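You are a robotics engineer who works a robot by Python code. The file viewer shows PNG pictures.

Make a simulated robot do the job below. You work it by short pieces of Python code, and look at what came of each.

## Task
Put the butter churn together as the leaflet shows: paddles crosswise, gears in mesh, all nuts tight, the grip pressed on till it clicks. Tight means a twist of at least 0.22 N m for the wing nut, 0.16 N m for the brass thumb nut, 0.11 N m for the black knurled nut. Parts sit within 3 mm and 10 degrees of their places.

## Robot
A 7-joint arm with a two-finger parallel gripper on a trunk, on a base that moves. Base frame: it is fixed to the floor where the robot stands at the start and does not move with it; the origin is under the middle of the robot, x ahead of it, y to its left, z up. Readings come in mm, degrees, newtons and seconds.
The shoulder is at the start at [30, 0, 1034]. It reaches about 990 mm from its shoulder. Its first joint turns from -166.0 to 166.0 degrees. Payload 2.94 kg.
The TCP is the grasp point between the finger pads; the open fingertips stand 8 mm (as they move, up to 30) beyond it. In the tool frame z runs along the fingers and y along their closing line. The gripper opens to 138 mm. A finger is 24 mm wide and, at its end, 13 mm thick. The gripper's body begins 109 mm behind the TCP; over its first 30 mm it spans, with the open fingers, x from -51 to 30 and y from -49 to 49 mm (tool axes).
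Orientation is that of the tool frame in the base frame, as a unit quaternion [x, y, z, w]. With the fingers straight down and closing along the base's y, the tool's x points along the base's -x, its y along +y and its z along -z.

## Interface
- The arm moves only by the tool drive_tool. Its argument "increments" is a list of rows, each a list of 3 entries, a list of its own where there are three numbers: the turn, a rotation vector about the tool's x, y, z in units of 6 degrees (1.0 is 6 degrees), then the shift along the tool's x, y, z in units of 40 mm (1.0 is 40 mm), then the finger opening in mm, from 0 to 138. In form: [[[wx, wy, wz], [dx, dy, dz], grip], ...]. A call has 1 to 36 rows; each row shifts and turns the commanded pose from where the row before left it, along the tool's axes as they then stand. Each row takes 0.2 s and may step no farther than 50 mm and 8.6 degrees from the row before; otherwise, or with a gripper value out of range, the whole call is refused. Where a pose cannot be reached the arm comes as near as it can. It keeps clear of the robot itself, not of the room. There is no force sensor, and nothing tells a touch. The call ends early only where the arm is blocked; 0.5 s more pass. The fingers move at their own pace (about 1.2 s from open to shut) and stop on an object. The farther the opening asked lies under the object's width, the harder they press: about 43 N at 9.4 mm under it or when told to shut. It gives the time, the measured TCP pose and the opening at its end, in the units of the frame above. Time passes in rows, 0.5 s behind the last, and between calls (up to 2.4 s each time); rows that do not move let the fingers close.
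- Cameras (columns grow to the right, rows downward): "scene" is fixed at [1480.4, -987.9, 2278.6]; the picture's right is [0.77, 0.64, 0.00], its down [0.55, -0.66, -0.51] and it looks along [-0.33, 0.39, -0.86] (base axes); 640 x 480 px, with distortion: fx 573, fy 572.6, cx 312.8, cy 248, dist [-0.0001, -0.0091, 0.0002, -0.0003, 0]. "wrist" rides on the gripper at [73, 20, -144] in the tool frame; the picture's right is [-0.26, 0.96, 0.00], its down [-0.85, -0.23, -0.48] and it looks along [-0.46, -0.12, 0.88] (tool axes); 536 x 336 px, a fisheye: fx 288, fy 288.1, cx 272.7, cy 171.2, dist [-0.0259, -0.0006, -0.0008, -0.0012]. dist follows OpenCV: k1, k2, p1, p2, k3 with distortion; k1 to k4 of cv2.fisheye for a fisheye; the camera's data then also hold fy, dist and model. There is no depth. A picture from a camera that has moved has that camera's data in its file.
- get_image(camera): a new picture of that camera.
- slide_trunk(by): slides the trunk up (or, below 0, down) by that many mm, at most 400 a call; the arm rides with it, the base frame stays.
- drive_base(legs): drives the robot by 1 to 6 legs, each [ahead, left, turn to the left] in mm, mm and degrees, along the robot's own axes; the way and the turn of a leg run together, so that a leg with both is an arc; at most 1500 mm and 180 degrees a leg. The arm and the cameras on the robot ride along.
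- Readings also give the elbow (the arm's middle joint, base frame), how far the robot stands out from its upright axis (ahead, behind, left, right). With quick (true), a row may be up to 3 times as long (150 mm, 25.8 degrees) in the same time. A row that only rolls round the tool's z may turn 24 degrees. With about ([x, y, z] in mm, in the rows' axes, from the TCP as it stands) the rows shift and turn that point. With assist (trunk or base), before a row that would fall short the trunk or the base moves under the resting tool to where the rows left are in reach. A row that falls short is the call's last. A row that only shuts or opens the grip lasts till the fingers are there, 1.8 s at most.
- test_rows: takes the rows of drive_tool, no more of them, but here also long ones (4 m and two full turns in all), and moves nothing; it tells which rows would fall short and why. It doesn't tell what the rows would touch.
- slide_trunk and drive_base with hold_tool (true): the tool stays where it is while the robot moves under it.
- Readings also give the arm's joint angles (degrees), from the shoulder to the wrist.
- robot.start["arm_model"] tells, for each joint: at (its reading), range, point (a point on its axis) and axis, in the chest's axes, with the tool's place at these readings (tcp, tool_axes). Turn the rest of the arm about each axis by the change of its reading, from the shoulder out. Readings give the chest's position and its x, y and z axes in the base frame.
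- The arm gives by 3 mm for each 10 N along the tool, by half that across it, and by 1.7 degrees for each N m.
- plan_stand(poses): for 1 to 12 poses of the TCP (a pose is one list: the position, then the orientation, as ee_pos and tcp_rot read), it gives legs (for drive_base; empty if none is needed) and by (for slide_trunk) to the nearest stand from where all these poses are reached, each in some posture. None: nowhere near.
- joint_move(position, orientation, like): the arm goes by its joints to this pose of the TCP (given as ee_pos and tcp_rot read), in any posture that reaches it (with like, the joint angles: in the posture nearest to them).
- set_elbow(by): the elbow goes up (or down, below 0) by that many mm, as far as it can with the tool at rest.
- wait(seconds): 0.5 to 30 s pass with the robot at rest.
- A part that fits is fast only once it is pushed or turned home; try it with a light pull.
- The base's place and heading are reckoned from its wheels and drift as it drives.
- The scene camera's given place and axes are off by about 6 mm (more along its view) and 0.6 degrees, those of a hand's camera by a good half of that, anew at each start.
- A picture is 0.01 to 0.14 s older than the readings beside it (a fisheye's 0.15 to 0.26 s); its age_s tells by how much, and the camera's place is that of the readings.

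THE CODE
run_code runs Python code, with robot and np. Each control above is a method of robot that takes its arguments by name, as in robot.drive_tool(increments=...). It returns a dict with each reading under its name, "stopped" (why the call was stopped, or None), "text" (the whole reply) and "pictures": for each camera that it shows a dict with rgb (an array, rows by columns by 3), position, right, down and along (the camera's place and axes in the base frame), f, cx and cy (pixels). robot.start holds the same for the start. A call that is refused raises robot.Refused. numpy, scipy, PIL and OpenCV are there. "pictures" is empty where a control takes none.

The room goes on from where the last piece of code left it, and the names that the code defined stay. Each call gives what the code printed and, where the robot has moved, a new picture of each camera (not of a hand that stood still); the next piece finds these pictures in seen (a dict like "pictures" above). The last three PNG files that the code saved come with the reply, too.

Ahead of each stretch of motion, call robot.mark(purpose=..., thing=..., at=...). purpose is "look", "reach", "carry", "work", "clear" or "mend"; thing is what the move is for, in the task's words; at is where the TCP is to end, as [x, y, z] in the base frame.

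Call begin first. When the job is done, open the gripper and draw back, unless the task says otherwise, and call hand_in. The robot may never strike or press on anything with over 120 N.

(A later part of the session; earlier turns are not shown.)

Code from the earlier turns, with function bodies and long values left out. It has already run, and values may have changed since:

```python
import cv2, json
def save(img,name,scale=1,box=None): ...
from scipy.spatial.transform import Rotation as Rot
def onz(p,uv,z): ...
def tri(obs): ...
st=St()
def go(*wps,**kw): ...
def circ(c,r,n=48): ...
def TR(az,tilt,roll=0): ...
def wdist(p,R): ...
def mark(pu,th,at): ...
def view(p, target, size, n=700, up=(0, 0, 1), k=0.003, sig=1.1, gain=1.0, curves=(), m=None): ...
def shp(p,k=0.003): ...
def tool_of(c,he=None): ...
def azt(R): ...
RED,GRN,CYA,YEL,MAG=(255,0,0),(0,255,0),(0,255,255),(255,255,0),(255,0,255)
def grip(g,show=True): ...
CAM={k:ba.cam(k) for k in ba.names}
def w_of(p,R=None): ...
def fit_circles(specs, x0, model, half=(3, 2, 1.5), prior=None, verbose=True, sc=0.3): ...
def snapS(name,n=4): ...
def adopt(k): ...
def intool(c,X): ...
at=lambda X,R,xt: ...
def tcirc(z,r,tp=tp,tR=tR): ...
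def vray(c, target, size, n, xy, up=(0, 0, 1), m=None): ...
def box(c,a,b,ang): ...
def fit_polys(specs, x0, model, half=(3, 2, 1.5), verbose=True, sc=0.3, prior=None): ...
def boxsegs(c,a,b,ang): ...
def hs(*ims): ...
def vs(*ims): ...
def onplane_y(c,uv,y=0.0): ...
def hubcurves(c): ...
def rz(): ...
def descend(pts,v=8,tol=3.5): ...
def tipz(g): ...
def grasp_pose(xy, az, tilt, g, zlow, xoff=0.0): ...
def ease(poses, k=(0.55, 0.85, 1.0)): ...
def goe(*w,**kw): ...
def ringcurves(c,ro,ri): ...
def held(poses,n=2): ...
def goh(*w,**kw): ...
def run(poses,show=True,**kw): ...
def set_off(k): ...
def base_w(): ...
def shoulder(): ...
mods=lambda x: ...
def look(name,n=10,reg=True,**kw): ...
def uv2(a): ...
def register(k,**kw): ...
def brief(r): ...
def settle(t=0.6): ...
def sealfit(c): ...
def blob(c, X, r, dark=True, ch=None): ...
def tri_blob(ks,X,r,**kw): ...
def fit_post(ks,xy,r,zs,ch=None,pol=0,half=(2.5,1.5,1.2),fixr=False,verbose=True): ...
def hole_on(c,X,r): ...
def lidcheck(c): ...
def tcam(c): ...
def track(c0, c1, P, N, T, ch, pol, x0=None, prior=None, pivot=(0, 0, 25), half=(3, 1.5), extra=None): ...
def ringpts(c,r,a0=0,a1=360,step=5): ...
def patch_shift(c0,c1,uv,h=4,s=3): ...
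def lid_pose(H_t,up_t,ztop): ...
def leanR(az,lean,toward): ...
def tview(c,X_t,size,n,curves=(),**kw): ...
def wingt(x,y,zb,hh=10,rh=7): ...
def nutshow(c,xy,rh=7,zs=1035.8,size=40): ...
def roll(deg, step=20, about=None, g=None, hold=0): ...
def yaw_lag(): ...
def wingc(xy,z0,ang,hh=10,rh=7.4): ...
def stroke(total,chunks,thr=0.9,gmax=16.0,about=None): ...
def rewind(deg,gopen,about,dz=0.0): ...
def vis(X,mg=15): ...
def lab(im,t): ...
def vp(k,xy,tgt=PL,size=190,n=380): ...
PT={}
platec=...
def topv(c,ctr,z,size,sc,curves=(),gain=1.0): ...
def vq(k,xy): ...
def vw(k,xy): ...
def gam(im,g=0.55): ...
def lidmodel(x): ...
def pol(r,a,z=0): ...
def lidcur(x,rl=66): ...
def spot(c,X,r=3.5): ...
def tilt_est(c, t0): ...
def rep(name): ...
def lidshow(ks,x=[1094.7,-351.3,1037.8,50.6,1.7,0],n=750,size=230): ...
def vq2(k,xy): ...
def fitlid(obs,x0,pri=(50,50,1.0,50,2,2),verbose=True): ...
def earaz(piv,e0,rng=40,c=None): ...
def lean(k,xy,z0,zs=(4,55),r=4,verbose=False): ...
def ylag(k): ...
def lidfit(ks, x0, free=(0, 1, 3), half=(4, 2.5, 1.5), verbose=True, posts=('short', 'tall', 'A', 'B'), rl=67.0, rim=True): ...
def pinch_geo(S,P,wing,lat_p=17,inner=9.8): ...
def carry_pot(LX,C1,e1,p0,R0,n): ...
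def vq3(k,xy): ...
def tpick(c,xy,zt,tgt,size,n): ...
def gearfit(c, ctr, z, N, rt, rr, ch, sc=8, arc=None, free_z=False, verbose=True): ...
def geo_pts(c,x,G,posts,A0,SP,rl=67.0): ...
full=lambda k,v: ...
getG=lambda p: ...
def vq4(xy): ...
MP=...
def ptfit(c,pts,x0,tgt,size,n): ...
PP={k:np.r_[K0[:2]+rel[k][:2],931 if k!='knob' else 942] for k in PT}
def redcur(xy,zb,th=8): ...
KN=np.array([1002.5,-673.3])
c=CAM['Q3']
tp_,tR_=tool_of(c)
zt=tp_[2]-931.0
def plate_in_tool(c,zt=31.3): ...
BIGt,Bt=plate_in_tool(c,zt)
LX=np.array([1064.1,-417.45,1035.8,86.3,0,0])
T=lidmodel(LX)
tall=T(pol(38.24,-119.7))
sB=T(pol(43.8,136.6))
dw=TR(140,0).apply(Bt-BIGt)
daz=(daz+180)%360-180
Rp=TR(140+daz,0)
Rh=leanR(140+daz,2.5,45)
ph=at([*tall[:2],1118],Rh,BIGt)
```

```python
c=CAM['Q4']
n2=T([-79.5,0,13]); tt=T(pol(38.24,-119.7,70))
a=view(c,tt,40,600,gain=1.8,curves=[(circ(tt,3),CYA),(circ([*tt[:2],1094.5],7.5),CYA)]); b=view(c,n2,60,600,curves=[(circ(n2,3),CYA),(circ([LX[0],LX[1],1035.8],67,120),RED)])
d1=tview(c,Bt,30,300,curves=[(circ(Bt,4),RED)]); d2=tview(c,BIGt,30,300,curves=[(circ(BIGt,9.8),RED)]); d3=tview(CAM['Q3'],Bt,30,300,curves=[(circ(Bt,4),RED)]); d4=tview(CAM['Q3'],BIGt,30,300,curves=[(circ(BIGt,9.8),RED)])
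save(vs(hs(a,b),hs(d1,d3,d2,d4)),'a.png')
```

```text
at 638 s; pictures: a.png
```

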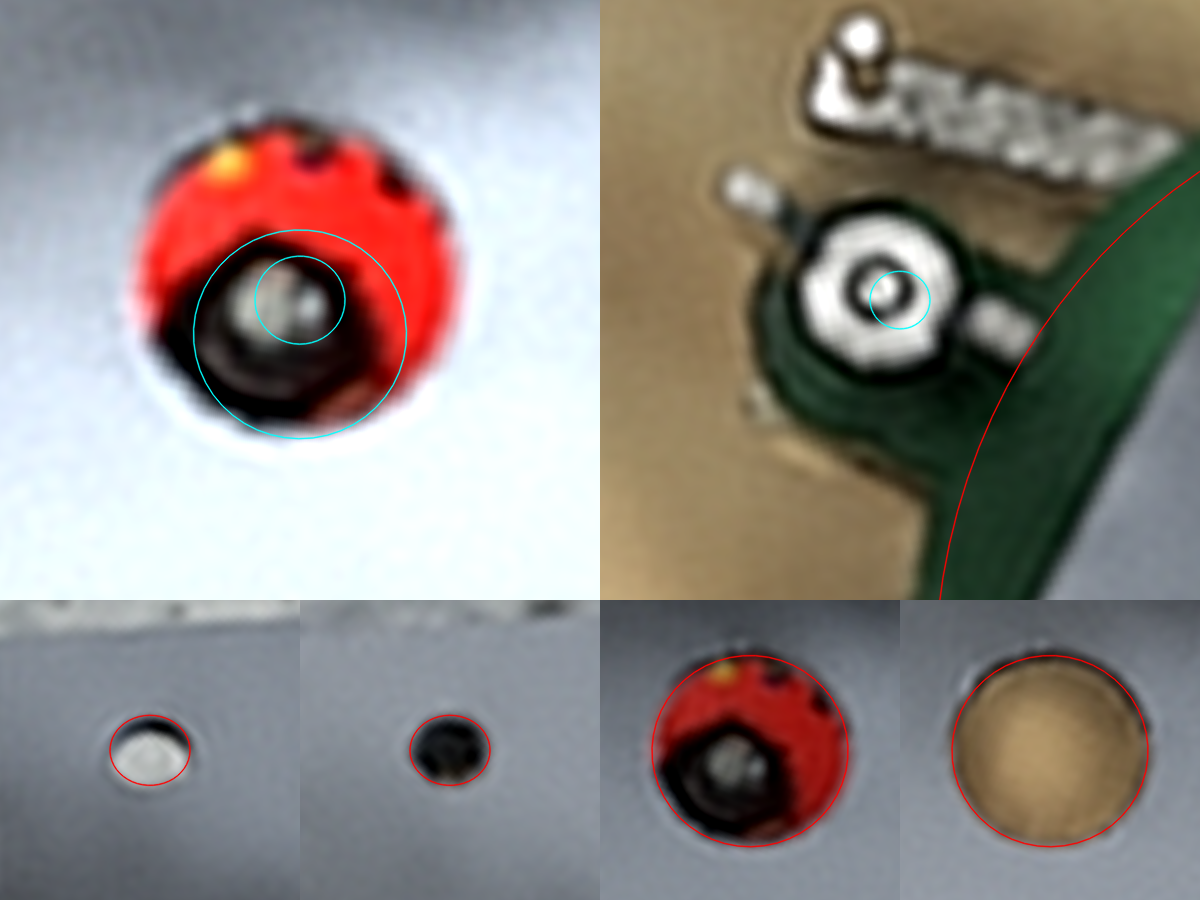

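```python
c=CAM['Q4']
X1=onz(c,vray(c,tt,40,600,(277,302)),1105.8); X1b=onz(c,vray(c,tt,40,600,(274,335)),1094.5); X2=onz(c,vray(c,n2,60,600,(280,290)),n2[2]); print(X1-tt,X1b-tt,X2-n2)
xr=fit_circles([(c,0,[(-70,-48)],-1,(-1,1,0)),(c,0,[(-25,-12)],-1,(-1,1,0))],LX[:2],lambda x:[([x[0],x[1],1035.8],67)],prior=lambda x:(x-LX[:2]-(X1-tt)[:2])/3)
LX2=LX.copy(); LX2[:2]+=(X1-tt)[:2]
save(view(c,[1070,-470,1036],140,1000,curves=lidcur(LX2,67)),'a.png')
print(st.last['joint angles'])
```

```text
[-0.95 -1.18  0.  ] [ -1.18  -1.36 -11.3 ] [-0.11 -2.19  0.  ]
fit [1065.49 -419.28] n 6 med res 0.16
[44.9, 56.9, -2.4, 34.7, 2.2, 86.0, -98.6]
at 638 s; pictures: a.png
```

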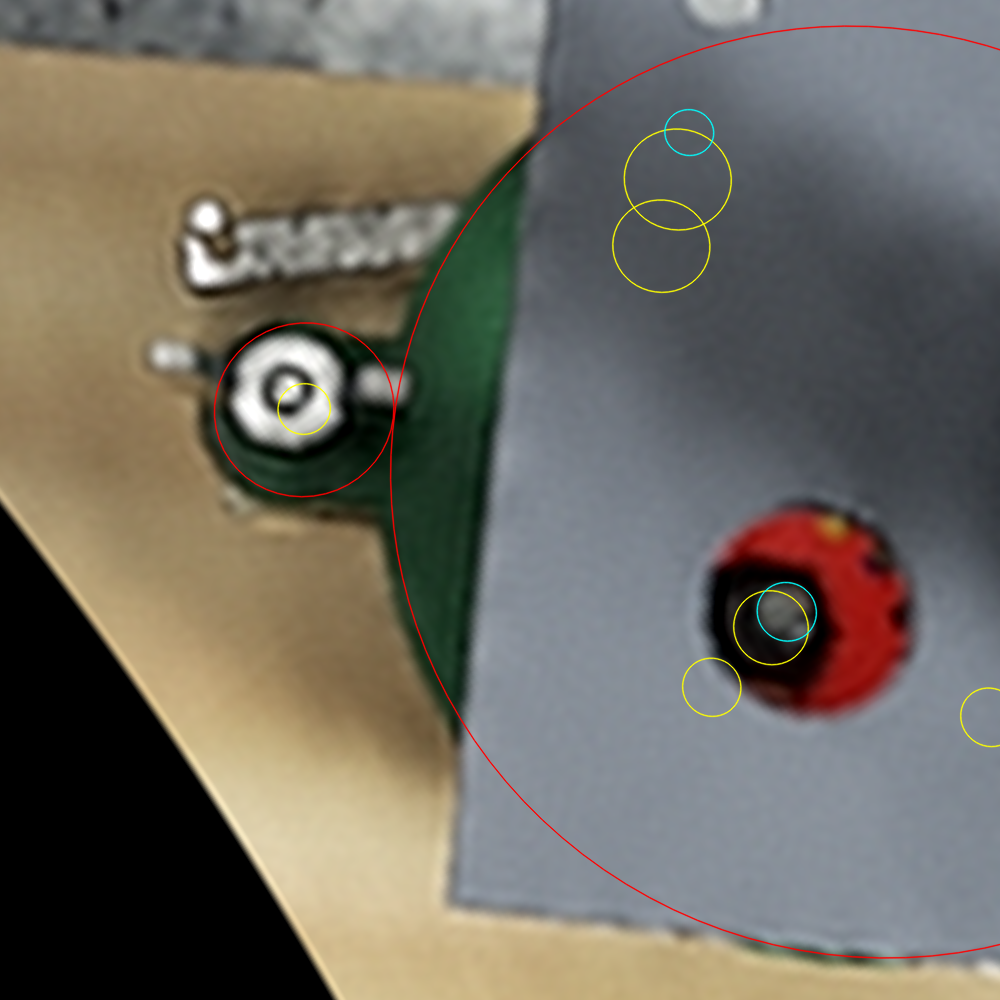

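```python
c=CAM['P6']; ims=[]
for k in ('A','B','n1','n2','shaft','short','tall'):
    X=T(MP[k]); ims.append(lab(view(c,X,24,300,curves=[(circ(X,3),RED)],gain=1.3),k))
ims.append(ims[-1]*0)
save(vs(hs(*ims[:4]),hs(*ims[4:])),'a.png')
print(lidfit(['P6'],LX,posts=()))
```

```text
lid [1065.01 -417.5  1035.8    74.88    0.      0.  ] n 21 res 0.15
[1065.01 -417.5  1035.8    74.88    0.      0.  ]
at 638 s; pictures: a.png
```

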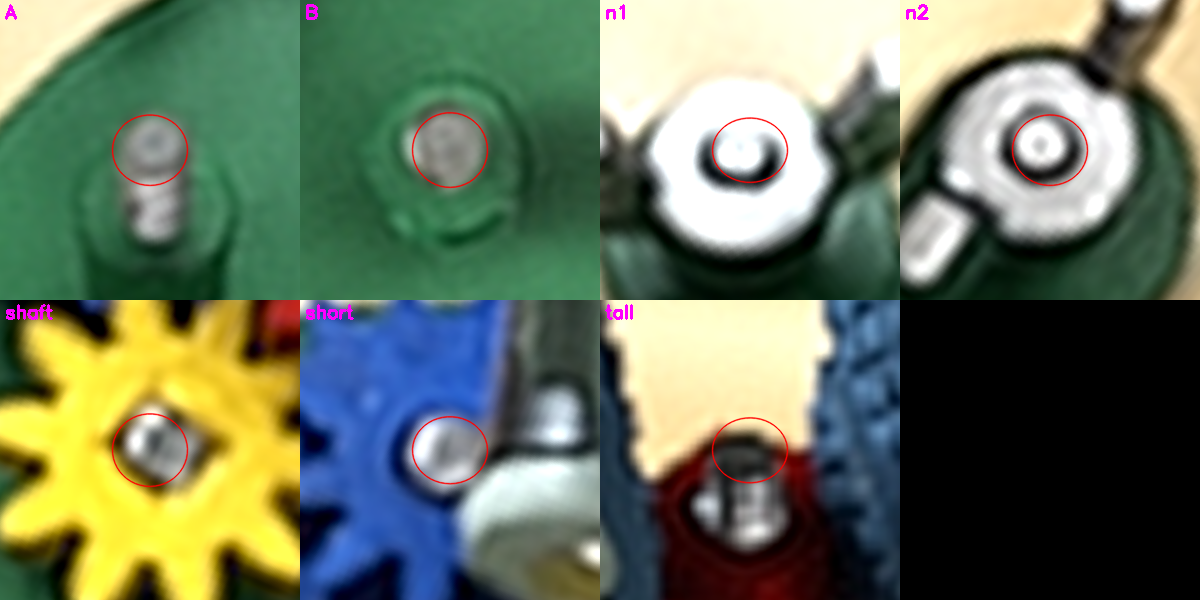

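```python
LX2=LX.copy(); LX2[:2]+=[-1.0,-1.25]; LX2[3]=86.5; T2=lidmodel(LX2); tall=T2(pol(38.24,-119.7)); sB=T2(pol(43.8,136.6)); sA=T2(pol(43.8,43.4))
def plate_pose(tall,sB,ztop,lean):
    dw=TR(140,0).apply(Bt-BIGt); daz=np.degrees(np.arctan2(*(sB-tall)[[1,0]])-np.arctan2(dw[1],dw[0])); daz=(daz+180)%360-180
    R=leanR(140+daz,lean,45); m=(0.35*tall+0.65*sB); return at([*m[:2],ztop],R,0.35*BIGt+0.65*Bt),R
adopt('Q4'); p,R=plate_pose(tall,sB,1102,1.0); print(p,azt(R),wdist(p,R))
goe(dict(p=p+[0,0,10],R=R,n=1),dict(p=p,v=8)); settle(0.8); look('Q5')
c=CAM['Q5']; tt=np.r_[tall[:2],1105.8]
save(hs(view(c,tt,40,600,gain=1.6,curves=[(circ(tt,3),CYA),(circ([*tt[:2],1094.5],7.5),CYA)]),view(c,[1070,-470,1036],140,600,curves=lidcur(LX2,67))),'a.png')
tp_,tR_=tool_of(c); print(tp_+tR_.apply(BIGt)-tall,tp_+tR_.apply(Bt)-sB)
```

```text
[1086.   -398.73 1134.25] [138.36  -0.06  -1.  ] 697.0280019595183
t 639.3 pos [1087.4 -398.9 1131.5] err [ 1.4 -0.1 -2.8] rot err [ 0.42 -0.21 -0.18] gap 14.7 J [44.8, 57.9, -2.3, 36.1, 2.1, 84.6, -98.5] stop None
Q5 n 1089 med px 0.19 tool [1086.54 -399.34 1132.87] [138.03  -0.03  -1.3 ] d [ 0.1   0.02 -0.31  0.79  0.26  0.85] sd [0.02 0.02 0.01 0.18 0.12 0.14] vs cmd 
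   true - cmd [ 0.54 -0.61 -1.39] [ 0.24 -0.18 -0.33]
[ 0.1  -0.57 65.15] [ 0.52 -0.13 64.17]
at 640 s; pictures: scene, wrist, a.png
```

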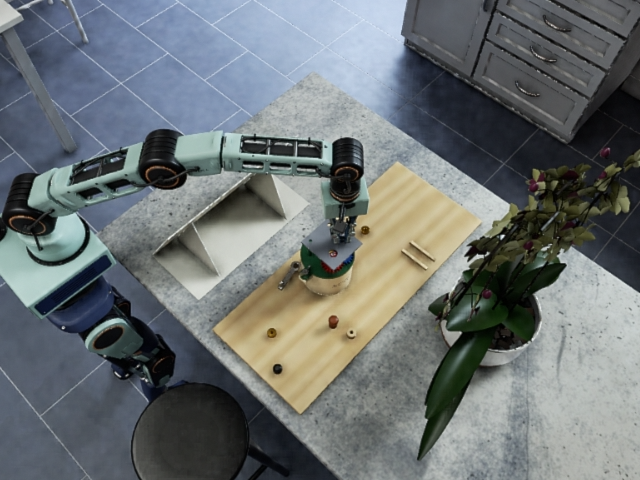

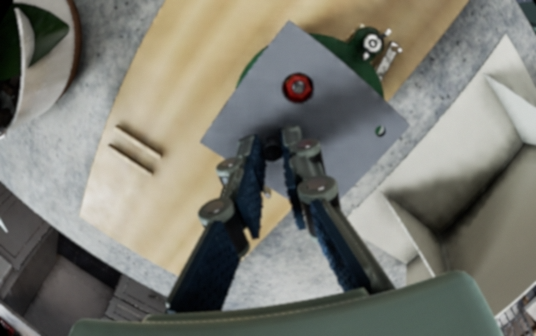

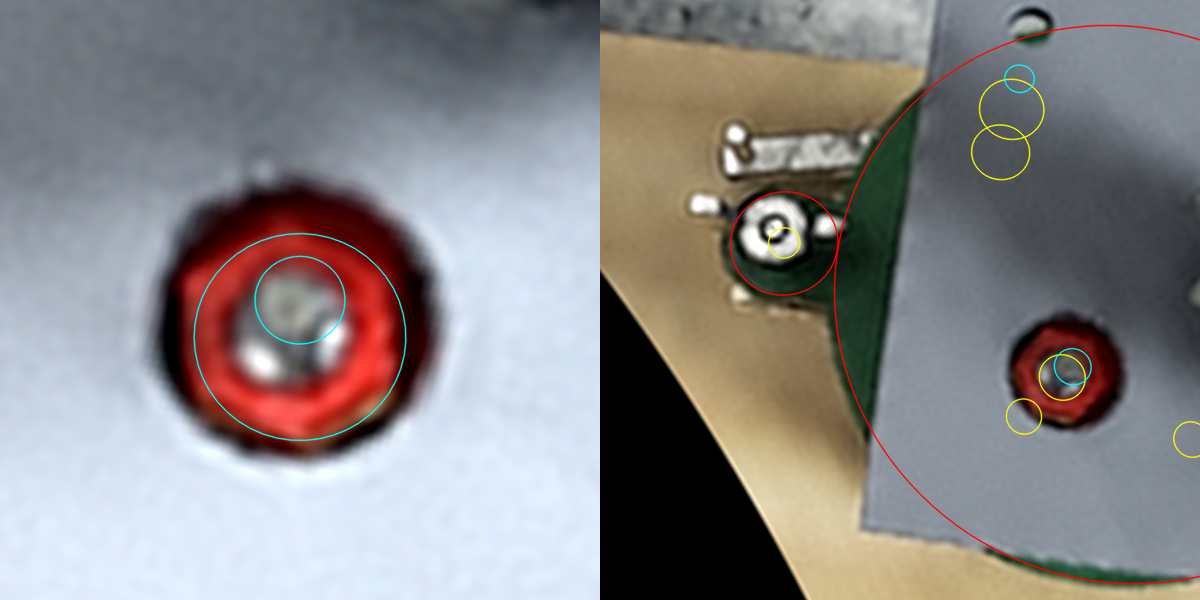

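```python
LX2[:2]+=[-0.3,-0.4]; T2=lidmodel(LX2); tall=T2(pol(38.24,-119.7)); sB=T2(pol(43.8,136.6)); sA=T2(pol(43.8,43.4))
adopt('Q5'); p,R=plate_pose(tall,sB,1083.5,0.3); print(p,azt(R),wdist(p,R))
go(dict(p=p,R=R,v=5)); settle(0.8); look('Q6')
c=CAM['Q6']; tt=np.r_[tall[:2],1105.8]; bb=np.r_[sB[:2],1077.3]
save(hs(view(c,tt,40,500,gain=1.6,curves=[(circ(tt,3),CYA),(circ([*tt[:2],1094.5],7.5),CYA)]),view(c,bb,24,500,gain=1.6,curves=[(circ(bb,2.6),CYA)]),view(c,[1070,-470,1036],140,500,curves=lidcur(LX2,67))),'a.png')
tp_,tR_=tool_of(c); print(tp_+tR_.apply(BIGt)-tall,tp_+tR_.apply(Bt)-sB)
```

```text
[1085.98 -398.86 1115.06] [138.36  -0.02  -0.3 ] 695.6335773381893
t 641.2 pos [1086.7 -398.8 1115.2] err [0.7 0.1 0.1] rot err [-0.04  0.02  0.43] gap 14.7 J [44.9, 59.5, -2.1, 35.9, 2.0, 84.3, -99.0] stop None
Q6 n 1027 med px 0.20 tool [1085.67 -398.92 1115.52] [138.55   0.11  -0.24] d [-0.03  0.18 -0.28  0.7  -1.55  1.29] sd [0.02 0.02 0.02 0.18 0.11 0.13] vs cmd 
   true - cmd [-0.3  -0.06  0.46] [0.04 0.13 0.19]
[-0.55 -0.05 48.18] [-0.05 -0.19 48.21]
at 647 s; pictures: scene, wrist, a.png
```

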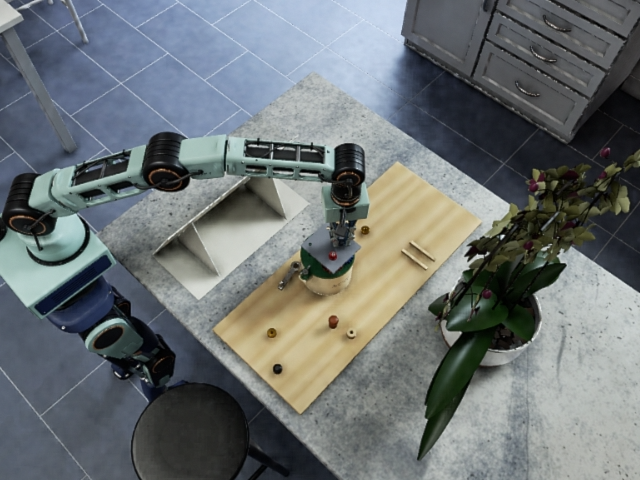

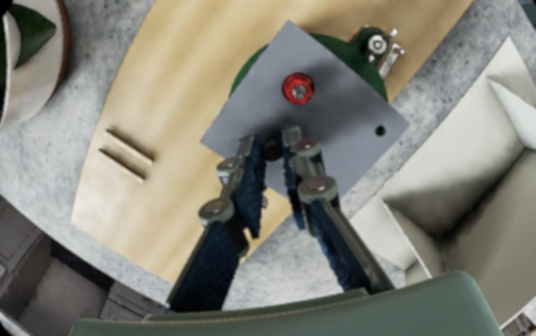

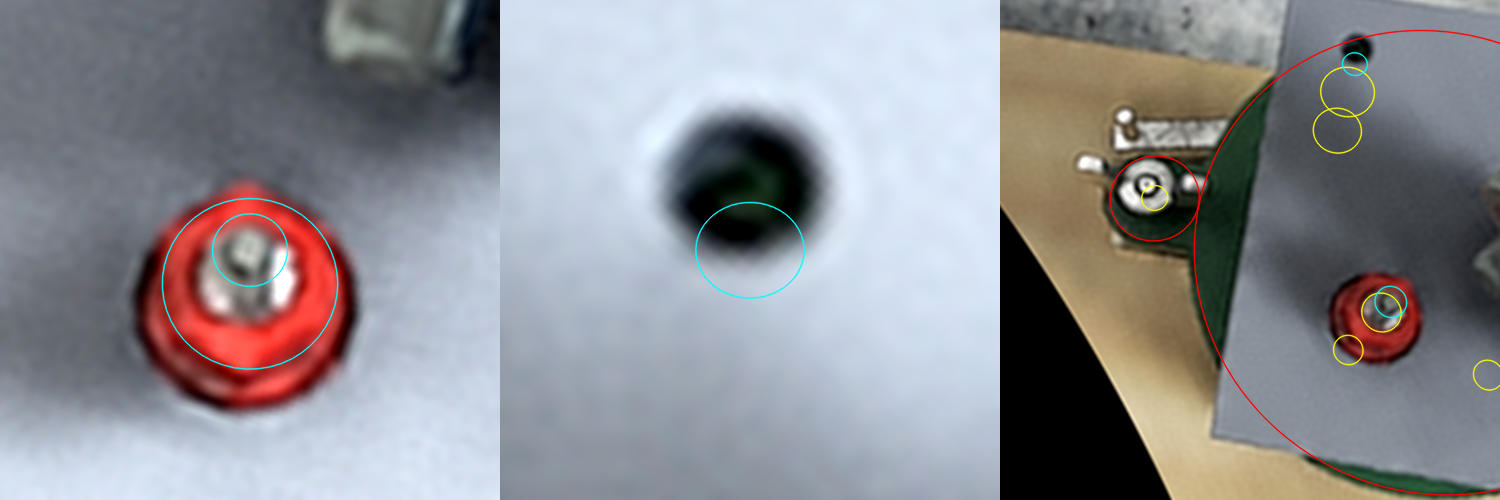

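```python
adopt('Q6'); p,R=plate_pose(tall+[-0.15,-0.2,0],sB+[-0.15,-0.2,0],1065.8,0.0); print(p)
go(dict(p=p+[0,0,11],R=R,v=4),show=False); e=w_of(st.mp)-st.p; print('lag',e)
if e[2]<2.2: descend([p+[0,0,4],p+[0,0,-1]],v=4,tol=2.2)
settle(0.6); look('Q7'); c=CAM['Q7']
tp_,tR_=tool_of(c); print(tp_+tR_.apply(BIGt)-tall,tp_+tR_.apply(Bt)-sB)
save(hs(view(c,tt,40,500,gain=1.6,curves=[(circ(tt,3),CYA),(circ([*tt[:2],1094.5],7.5),CYA)]),view(c,bb,24,500,gain=1.6,curves=[(circ(bb,2.6),CYA)]),view(c,[1070,-470,1036],140,500,curves=lidcur(LX2,67))),'a.png')
```

```text
[1085.94 -398.94 1097.07]
lag [ 1.47 -1.92  0.03]
at [1085.9 -398.9 1101.1] lag [-0.13 -0.22  0.23] gap 14.7
at [1085.9 -398.9 1096.1] lag [-0.83  0.28  3.33] gap 14.7
BLOCKED?
Q7 n 962 med px 0.22 tool [1086.02 -398.54 1099.42] [138.34  -0.02  -0.12] d [-0.04 -0.05 -0.38  1.26 -0.53  0.62] sd [0.02 0.02 0.02 0.18 0.11 0.13] vs cmd 
   true - cmd [0.08 0.4  3.35] [ 0.08 -0.1  -0.02]
[-0.34  0.19 32.21] [ 0.12  0.28 32.24]
at 659 s; pictures: scene, wrist, a.png
```

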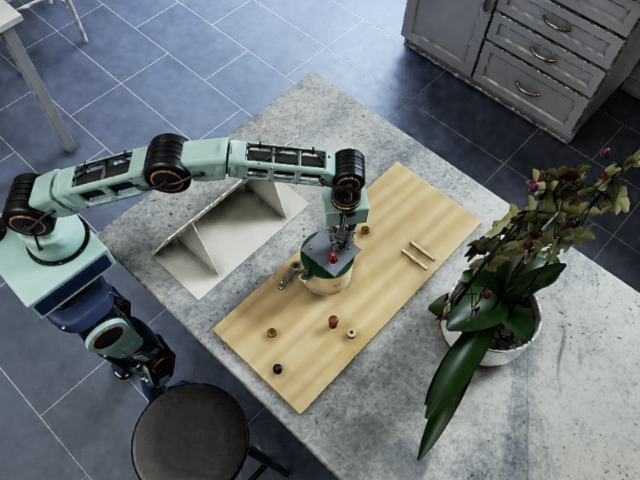

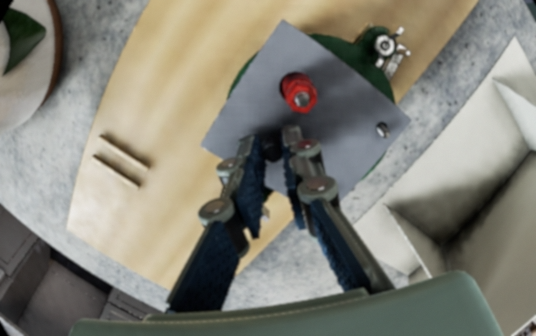

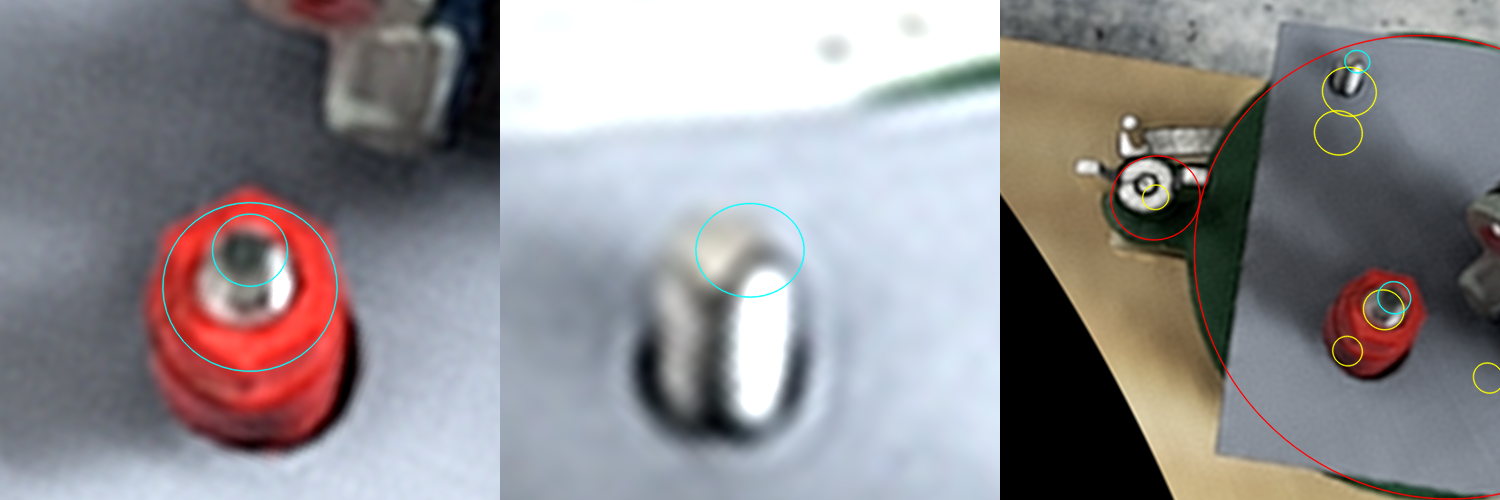

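```python
snapS('S25')
def plate_edges_fit(c,x0,free=(0,1,2,3,4,5),G=None,verbose=True,specs=None):
    def model(v):
        x=np.array(x0,float); x[list(free)]=v; R=Rot.from_rotvec([x[4],x[5],0],degrees=True)*Rot.from_euler('z',x[3],degrees=True); W=lambda q: x[:3]+R.apply([*q,0])
        out=[]
        for a,b,s0,s1 in specs:
            A=W(G[a]); B=W(G[b]); d=(B-A)/np.linalg.norm(B-A); N=np.cross(d,R.apply([0,0,1])); N*=np.sign(N@(A-W(np.mean([G[k] for k in G if k[0]=='c'],0))))
            out.append((A+(B-A)*s0,A+(B-A)*s1,N))
        return out
    return model
a=cv2.resize(shp(CAM['Q6'])[0:230,170:430].clip(0,255).astype(np.uint8),None,fx=3,fy=3,interpolation=cv2.INTER_CUBIC); b=cv2.resize(shp(CAM['Q7'])[0:230,170:430].clip(0,255).astype(np.uint8),None,fx=3,fy=3,interpolation=cv2.INTER_CUBIC)
save(hs(a,b),'a.png')
Gp={k:(PT[k]-PT['knob'])[:2] for k in PT}
def plateW(c,k,zt=31.3):
    tp,tR=tool_of(c); tp0,tR0=tool_of(CAM['Q3']); return tp+tR.apply(tR0.inv().apply(np.r_[PP[k][:2]+[0.4,0.3],931]-tp0))
PQ={k:plateW(CAM['Q7'],k) for k in PT}
save(hs(view(CAM['S25'],[1070,-420,1066],200,800,curves=platec(PQ)),topv(CAM['Q7'],[1070,-420],1068,160,5,platec(PQ))),'b.png')
```

```text
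at 663 s; pictures: a.png, b.png
```

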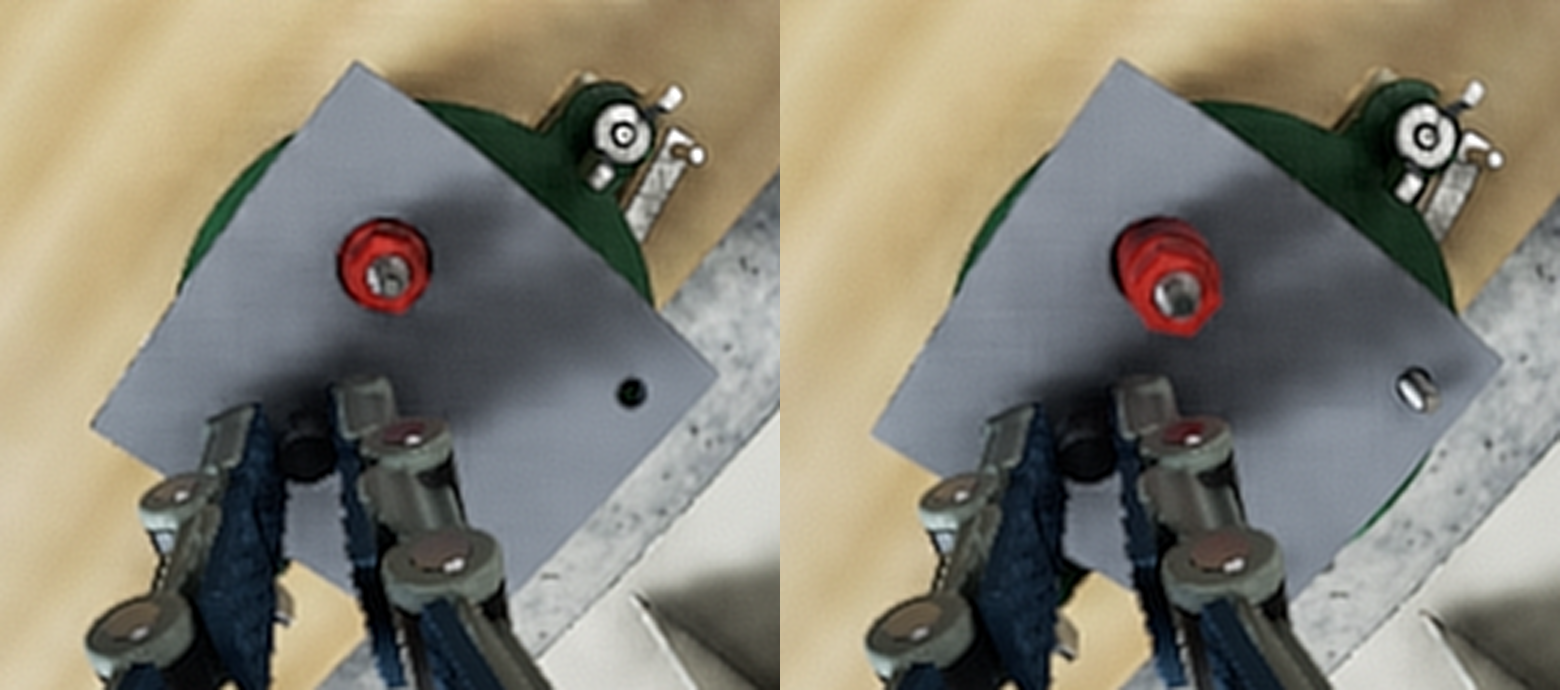

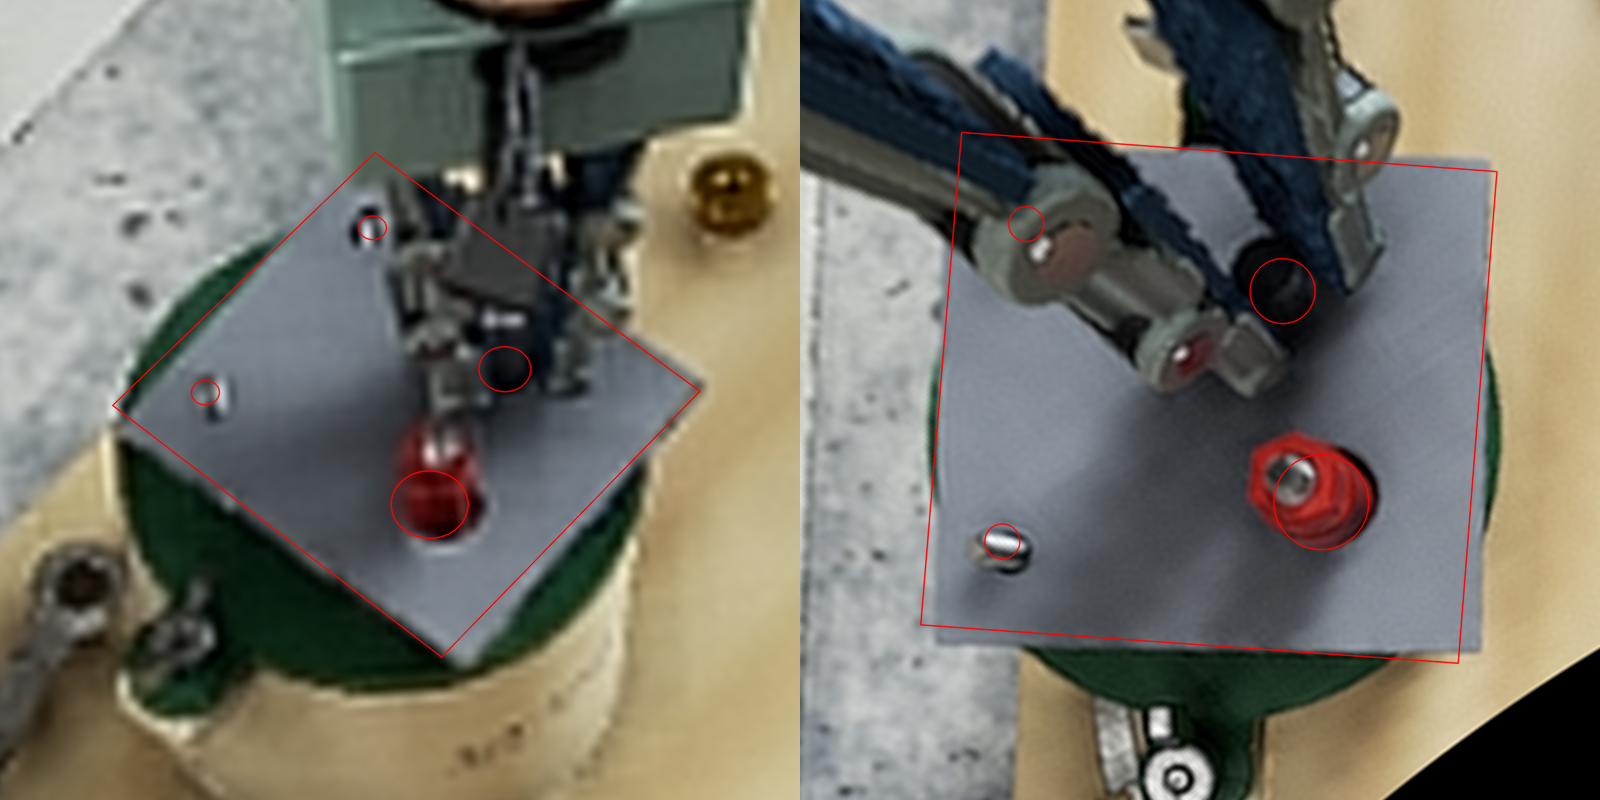

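```python
ims=[]
for k,x in (('P6',LX),('P3',LX),('O1',None),('Q1',LX)):
    if x is None: continue
    Tk=lidmodel(x); X=Tk(pol(43.8,43.4,26)); 
    ims.append(lab(view(CAM[k],X,44,500,gain=1.7,curves=[(circ(X,7),YEL),(circ(X+[0,0,2.2],7),RED),(circ(X+[0,0,15.5],2.6),CYA),(circ(X-[0,0,26],7),YEL)]),k))
save(hs(*ims),'a.png')
print(vis(T(pol(43.8,43.4,26)))); print(vis(T(pol(43.8,136.6,26))))
```

```text
[(80, 'D1', [140.0, 223.0], 23), (83, 'A7', [154.0, 22.0], 65), (83, 'A8', [153.0, 22.0], 65), (92, 'B4', [176.0, 21.0], 69), (129, 'H1', [289.0, 308.0], 33), (130, 'H3', [280.0, 316.0], 31), (151, 'L2', [273.0, 35.0], 89), (151, 'L3', [272.0, 35.0], 89), (151, 'L4', [271.0, 36.0], 89), (161, 'K21', [368.0, 19.0], 71), (162, 'O5', [337.0, 73.0], 71), (168, 'D4', [465.0, 180.0], 19), (171, 'K12', [222.0, 155.0], 63), (171, 'K13', [222.0, 155.0], 63), (172, 'K14', [137.0, 60.0], 63), (174, 'K11', [324.0, 165.0], 61), (174, 'L1', [272.0, 34.0], 89), (175, 'O4', [333.0, 67.0], 72), (177, 'L5', [391.0, 134.0], 59), (177, 'L8', [220.0, 173.0], 59), (181, 'M4', [395.0, 146.0], 57), (187, 'L6', [406.0, 157.0], 54), (187, 'N5', [234.0, 208.0], 54), (187, 'P6', [363.0, 63.0], 72), (188, 'K10', [290.0, 205.0], 55), (189, 'K15', [116.0, 126.0], 54), (189, 'K17', [114.0, 126.0], 54), (190, 'K9', [257.0, 203.0], 55), (190, 'N4', [234.0, 203.0], 54), (191, 'H13', [467.0, 34.0], 52), (191, 'O3', [328.0, 64.0], 74), (192, 'H12', [465.0, 34.0], 52), (192, 'K8', [258.0, 201.0], 55), (193, 'H10', [467.0, 35.0], 52), (193, 'K16', [110.0, 123.0], 54), (193, 'K7', [259.0, 200.0], 56), (193, 'P5', [371.0, 76.0], 69), (194, 'K6', [259.0, 199.0], 56), (195, 'H9', [464.0, 33.0], 53), (195, 'K5', [258.0, 198.0], 56), (196, 'K19', [424.0, 161.0], 51), (196, 'K20', [424.0, 159.0], 51), (196, 'N3', [237.0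, 199.0], 55), (197, 'K18', [422.0, 166.0], 50), (198, 'K4', [259.0, 192.0], 57), (198, 'L7', [226.0, 157.0], 62), (199, 'D3', [427.0, 98.0], 36), (203, 'O2', [319.0, 57.0], 75), (203, 'P4', [366.0, 72.0], 71), (210, 'N2', [240.0, 185.0], 58), (216, 'D60', [414.0, 81.0], 40), (216, 'D61', [414.0, 81.0], 40), (216, 'D62', [414.0, 81.0], 40), (217, 'D5', [414.0, 80.0], 40), (218, 'Q7', [317.0, 191.0], 57), (219, 'F4', [323.0, 280.0], 39), (219, 'K3', [261.0, 177.0], 60), (226, 'G6', [286.0, 265.0], 43), (229, 'F3', [322.0, 266.0], 42), (232, 'G5', [285.0, 259.0], 44), (232, 'Q6', [314.0, 180.0], 59), (233, 'H8', [79.0, 178.0], 42), (236, 'M3', [368.0, 116.0], 65), (238, 'P3', [351.0, 66.0], 73), (242, 'G3', [288.0, 244.0], 47), (242, 'G4', [286.0, 247.0], 46), (247, 'Q5', [314.0, 170.0], 61), (251, 'H11', [131.0, 252.0], 38), (253, 'M2', [363.0, 107.0], 67), (253, 'P2', [349.0, 64.0], 74), (260, 'A1', [343.0, 88.0], 59), (265, 'Q4', [314.0, 161.0], 63), (268, 'G7', [289.0, 223.0], 51), (321, 'Q1', [371.0, 277.0], 37), (375, 'B1', [504.0, 258.0], 9), (490, 'A0', [118.0, 39.0], 48), (517, 'leaf1', [338.0, 229.0], 19), (561, 'fr0', [142.0, 95.0], 40), (608, 'over1', [327.0, 135.0], 37), (629, 'E1', [308.0, 276.0], 35), (665, 'J1', [43.0, 205.0], 33), (842, 'E0', [470.0, 261.0], 25), (1425, 'S', [328.0, 232.0], 59), (1425, 'S10', [328.0, 232.0], 59), (1425, 'S11', [328.0, 232.0], 59), (1425, 'S12', [328.0, 232.0], 59), (1425, 'S13', [328.0, 232.0], 59), (1425, 'S14', [328.0, 232.0], 59), (1425, 'S15', [328.0, 232.0], 59), (1425, 'S16', [328.0, 232.0], 59), (1425, 'S17', [328.0, 232.0], 59), (1425, 'S18', [328.0, 232.0], 59), (1425, 'S19', [328.0, 232.0], 59), (1425, 'S20', [328.0, 232.0], 59), (1425, 'S21', [328.0, 232.0], 59), (1425, 'S22', [328.0, 232.0], 59), (1425, 'S23',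 [328.0, 232.0], 59), (1425, 'S24', [328.0, 232.0], 59), (1425, 'S25', [328.0, 232.0], 59), (1425, 'S5', [328.0, 232.0], 59), (1425, 'S8', [328.0, 232.0], 59), (1425, 'S9', [328.0, 232.0], 59)]
[(125, 'B4', [32.0, 76.0], 44), (141, 'A6', [47.0, 52.0], 47), (155, 'O5', [231.0, 22.0], 82), (156, 'K22', [275.0, 96.0], 77), (156, 'M4', [335.0, 62.0], 76), (157, 'K21', [288.0, 100.0], 76), (160, 'K10', [292.0, 110.0], 73), (163, 'K1', [391.0, 319.0], 27), (165, 'K11', [222.0, 132.0], 67), (165, 'L2', [234.0, 142.0], 66), (165, 'L3', [234.0, 142.0], 66), (165, 'L4', [234.0, 143.0], 66), (167, 'L5', [288.0, 153.0], 65), (167, 'L6', [307.0, 154.0], 64), (168, 'K14', [209.0, 139.0], 65), (168, 'K19', [335.0, 143.0], 64), (168, 'K20', [335.0, 142.0], 64), (168, 'O4', [235.0, 18.0], 84), (169, 'K18', [335.0, 146.0], 64), (169, 'K9', [324.0, 133.0], 67), (171, 'B3', [85.0, 28.0], 56), (171, 'K8', [324.0, 132.0], 67), (172, 'K7', [324.0, 131.0], 68), (173, 'K6', [324.0, 130.0], 68), (175, 'A9', [92.0, 23.0], 57), (175, 'K17', [204.0, 163.0], 60), (175, 'K5', [323.0, 129.0], 68), (176, 'B5', [96.0, 33.0], 58), (176, 'K15', [205.0, 166.0], 60), (178, 'P6', [261.0, 49.0], 85), (179, 'K16', [199.0, 158.0], 60), (179, 'K4', [322.0, 124.0], 69), (180, 'P5', [276.0, 48.0], 86), (184, 'O3', [238.0, 20.0], 84), (187, 'K12', [308.0, 205.0], 54), (187, 'L1', [238.0, 128.0], 69), (188, 'K13', [308.0, 205.0], 54), (188, 'N5', [332.0, 205.0], 53), (191, 'N4', [331.0, 201.0], 54), (192, 'P4', [275.0, 47.0], 86), (197, 'N3', [330.0, 196.0], 55), (198, 'O2', [234.0, 18.0], 83), (201, 'K3', [317.0, 115.0], 71), (206, 'Q7', [375.0, 129.0], 62), (208, 'N2', [327.0, 175.0], 59), (217, 'L8', [190.0, 241.0], 44), (217, 'M3', [320.0, 53.0], 80), (220, 'Q6', [368.0, 121.0], 64), (228, 'P3', [273.0, 44.0], 87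), (234, 'L7', [196.0, 221.0], 49), (235, 'A1', [289.0, 44.0], 71), (235, 'Q5', [364.0, 115.0], 66), (236, 'M2', [317.0, 49.0], 81), (243, 'P2', [277.0, 40.0], 88), (254, 'Q4', [361.0, 109.0], 68), (255, 'F4', [386.0, 294.0], 33), (258, 'G6', [348.0, 286.0], 36), (264, 'F3', [383.0, 281.0], 35), (264, 'G5', [347.0, 280.0], 37), (272, 'G3', [347.0, 267.0], 41), (272, 'Q1', [356.0, 239.0], 45), (273, 'G4', [345.0, 268.0], 40), (281, 'H8', [66.0, 226.0], 34), (297, 'G7', [342.0, 245.0], 44), (299, 'H11', [143.0, 297.0], 31), (313, 'B2', [502.0, 304.0], 2), (317, 'B1', [482.0, 261.0], 11), (506, 'leaf1', [303.0, 229.0], 19), (531, 'fr0', [125.0, 72.0], 43), (599, 'over1', [297.0, 135.0], 37), (632, 'J1', [36.0, 179.0], 35), (682, 'E1', [312.0, 291.0], 32), (891, 'E0', [464.0, 274.0], 24), (1401, 'S', [310.0, 248.0], 60), (1401, 'S10', [310.0, 248.0], 60), (1401, 'S11', [310.0, 248.0], 60), (1401, 'S12', [310.0, 248.0], 60), (1401, 'S13', [310.0, 248.0], 60), (1401, 'S14', [310.0, 248.0], 60), (1401, 'S15', [310.0, 248.0], 60), (1401, 'S16', [310.0, 248.0], 60), (1401, 'S17', [310.0, 248.0], 60), (1401, 'S18', [310.0, 248.0], 60), (1401, 'S19', [310.0, 248.0], 60), (1401, 'S20', [310.0, 248.0], 60), (1401, 'S21', [310.0, 248.0], 60), (1401, 'S22', [310.0, 248.0], 60), (1401, 'S23', [310.0, 248.0], 60), (1401, 'S24', [310.0, 248.0], 60), (1401, 'S25', [310.0, 248.0], 60), (1401, 'S5', [310.0, 248.0], 60), (1401, 'S8', [310.0, 248.0], 60), (1401, 'S9', [310.0, 248.0], 60)]
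at 663 s; pictures: a.png
```

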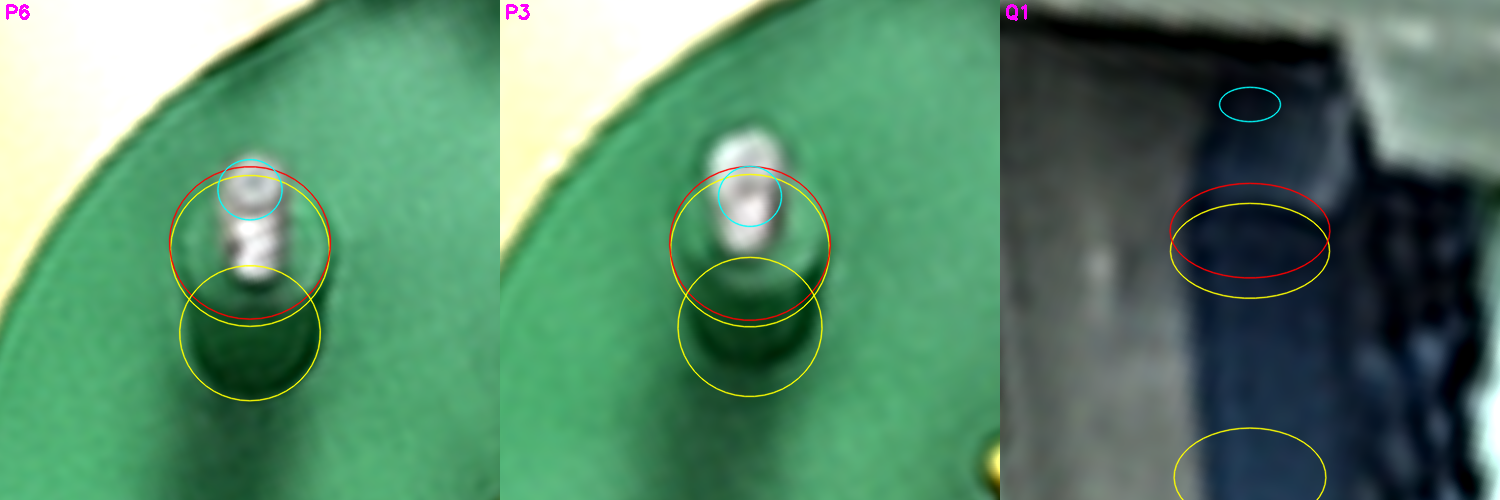

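```python
ims=[]
for k in ('N2','N4','L6','K18'):
    try:
        x=lidfit([k],[1064.5,-417.5,1035.8,86.4,0,0] if k[0]=='N' else [1064.5,-417.5,1035.8,86.4,0,0],half=(8,5,3,1.5))
    except Exception as ex: print(k,ex); continue
    Tk=lidmodel(x)
    for a in (43.4,136.6):
        X=Tk(pol(43.8,a,26))
        ims.append(lab(view(CAM[k],X,56,380,gain=1.7,curves=[(circ(X,7),YEL),(circ(X+[0,0,2.2],7),RED),(circ(X+[0,0,15.5],2.6),CYA),(circ(X-[0,0,26],7),YEL)]),k))
save(vs(hs(*ims[:4]),hs(*ims[4:])),'a.png')
```

```text
lid [1064.8  -412.22 1035.8    88.24    0.      0.  ] n 47 res 0.20
lid [1064.66 -412.17 1035.8    86.88    0.      0.  ] n 54 res 0.41
lid [1065.83 -408.44 1035.8    87.26    0.      0.  ] n 72 res 0.28
lid [1061.47 -417.98 1035.8    84.55    0.      0.  ] n 10 res 0.21
at 663 s; pictures: a.png
```

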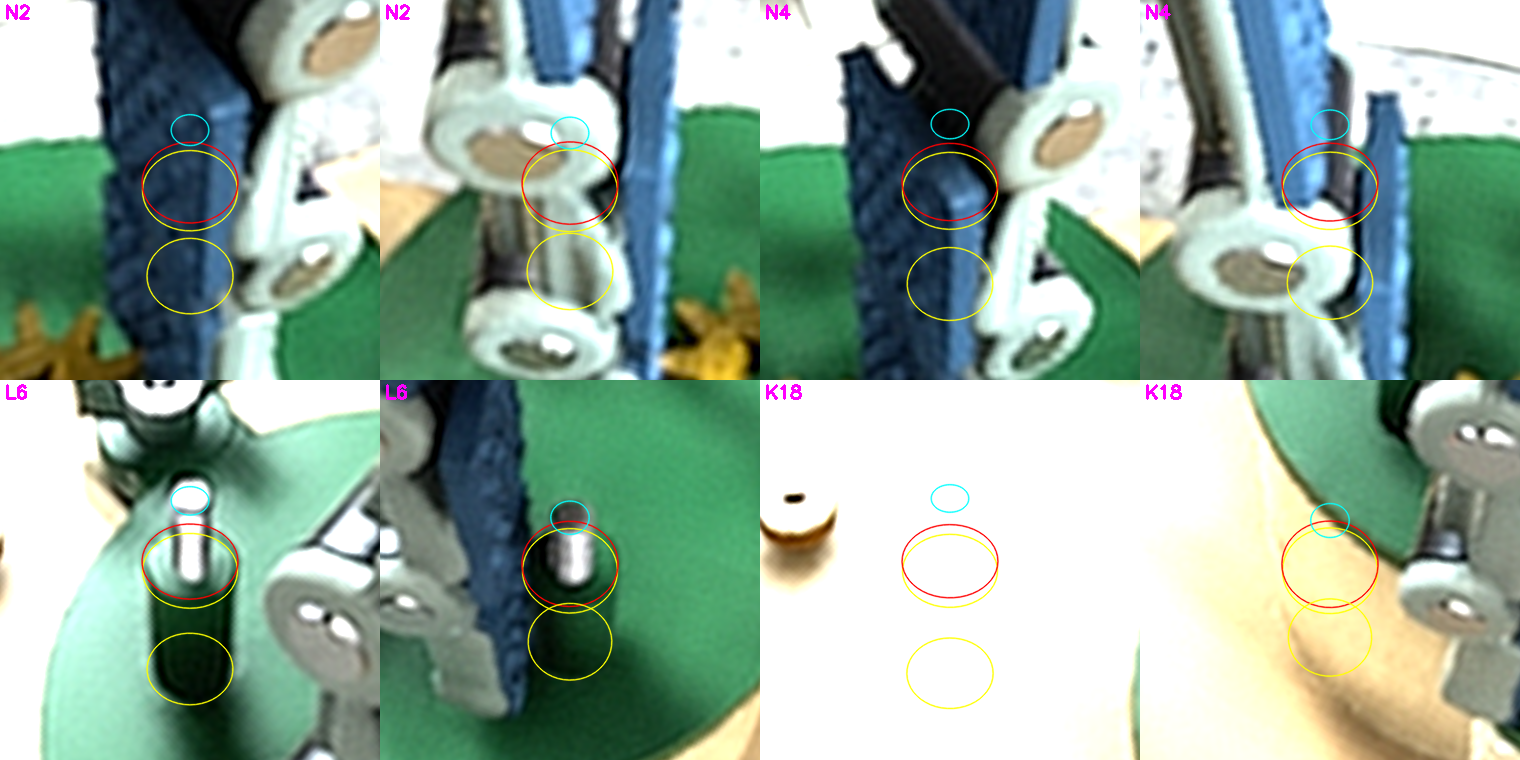

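```python
N1_=np.array([1068,-637,936.8]); N2_=np.array([1060,-249,936.8])
def nutcur(X,r=12.5,h=10): return [(circ([X[0],X[1],926.8+h],r),RED),(circ([X[0],X[1],926.8],r),CYA),(circ([X[0],X[1],926.8+h],3),RED)]
a=[lab(view(CAM[k],[*N1_[:2],932],44,380,curves=nutcur(N1_)),k) for k in('P1','Q3','B1','B2')]
b=[lab(view(CAM[k],[*N2_[:2],932],44,380,curves=nutcur(N2_)),k) for k in('P6','H11','I2','S25')]
save(vs(hs(*a),hs(*b)),'a.png'); print(vis(N2_)[:25])
```

```text
[(189, 'G2', [168.0, 71.0], 68), (206, 'H2', [478.0, 103.0], 53), (208, 'I2', [385.0, 138.0], 59), (226, 'H3', [453.0, 97.0], 58), (231, 'H1', [454.0, 94.0], 58), (232, 'G1', [188.0, 63.0], 72), (236, 'D2', [228.0, 195.0], 29), (242, 'M1', [341.0, 203.0], 53), (255, 'C4', [431.0, 66.0], 50), (257, 'D1', [227.0, 154.0], 37), (267, 'I3', [65.0, 98.0], 47), (285, 'H8', [220.0, 24.0], 80), (291, 'F4', [192.0, 131.0], 64), (292, 'I4', [84.0, 107.0], 50), (293, 'H11', [189.0, 61.0], 73), (305, 'F3', [197.0, 127.0], 65), (305, 'H7', [362.0, 103.0], 67), (307, 'G6', [174.0, 117.0], 65), (307, 'H14', [360.0, 127.0], 64), (307, 'H6', [362.0, 103.0], 67), (308, 'H15', [358.0, 129.0], 64), (309, 'K12', [138.0, 24.0], 64), (309, 'K13', [138.0, 25.0], 64), (310, 'I1', [515.0, 125.0], 40), (313, 'H13', [349.0, 147.0], 62)]
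at 663 s; pictures: a.png
```

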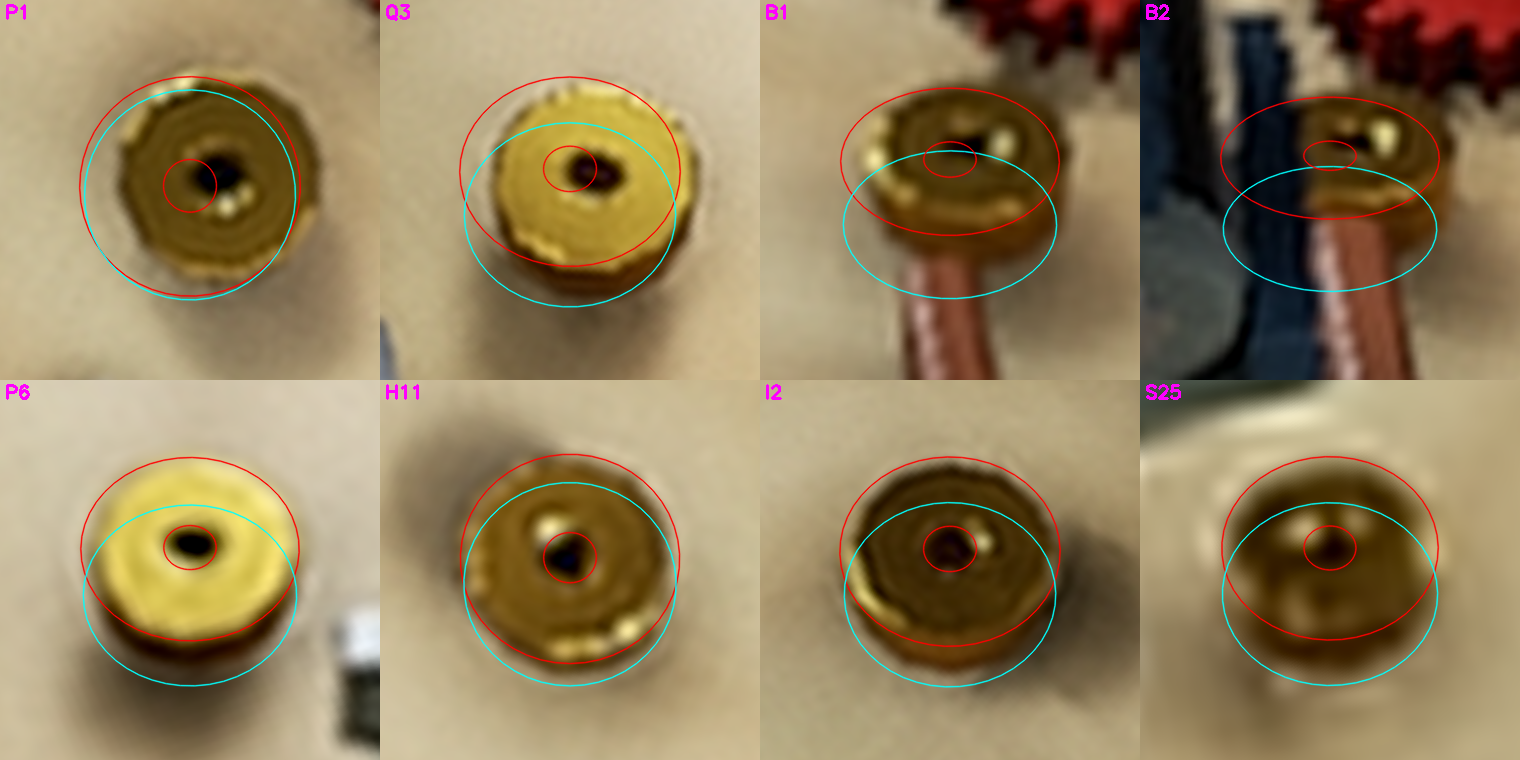

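```python
t1=[*N1_[:2],932]
X,e=tri([vp('P1',(218,175),t1,44,380),vp('Q3',(595-380,173),t1,44,380),vp('B1',(962-760,147),t1,44,380)]); print(X,e); N1_=X
N1b=tri_blob(['P1','Q3','Q2','Q1','O1'],N1_,2.8)
t2=[*N2_[:2],932]
X,e=tri([vp('P6',(194,544-380),t2,44,380),vp('H11',(566-380,560-380),t2,44,380),vp('I2',(953-760,548-380),t2,44,380)]); print(X,e); N2_=X
def nutcur(X,r=11.5,h=10,d=6.5): return [(circ([X[0],X[1],926.8+h],r),RED),(circ([X[0],X[1],926.8+h-d],r),CYA),(circ([X[0],X[1],926.8+h],2.8),RED),(circ([X[0],X[1],926.8],6),GRN)]
a=[lab(view(CAM[k],[*N1_[:2],932],44,380,curves=nutcur(N1_),gain=1.3),k) for k in('P1','Q3','B1','O1')]
b=[lab(view(CAM[k],[*N2_[:2],932],44,380,curves=nutcur(N2_),gain=1.3),k) for k in('D2','D1','I2','C4')]
save(vs(hs(*a),hs(*b)),'a.png')
```

```text
[1070.9  -637.9   936.39] [array([ 0.7, -0.2]), array([-0.3,  0. ]), array([-0.6, -0. ])]
[1070.88 -638.08  936.37] [0.54 0.36 0.32 0.2  0.14]
[1060.34 -249.18  936.89] [array([-0.2, -0.2]), array([-0.2, -0. ]), array([0.6, 0. ])]
at 663 s; pictures: a.png
```

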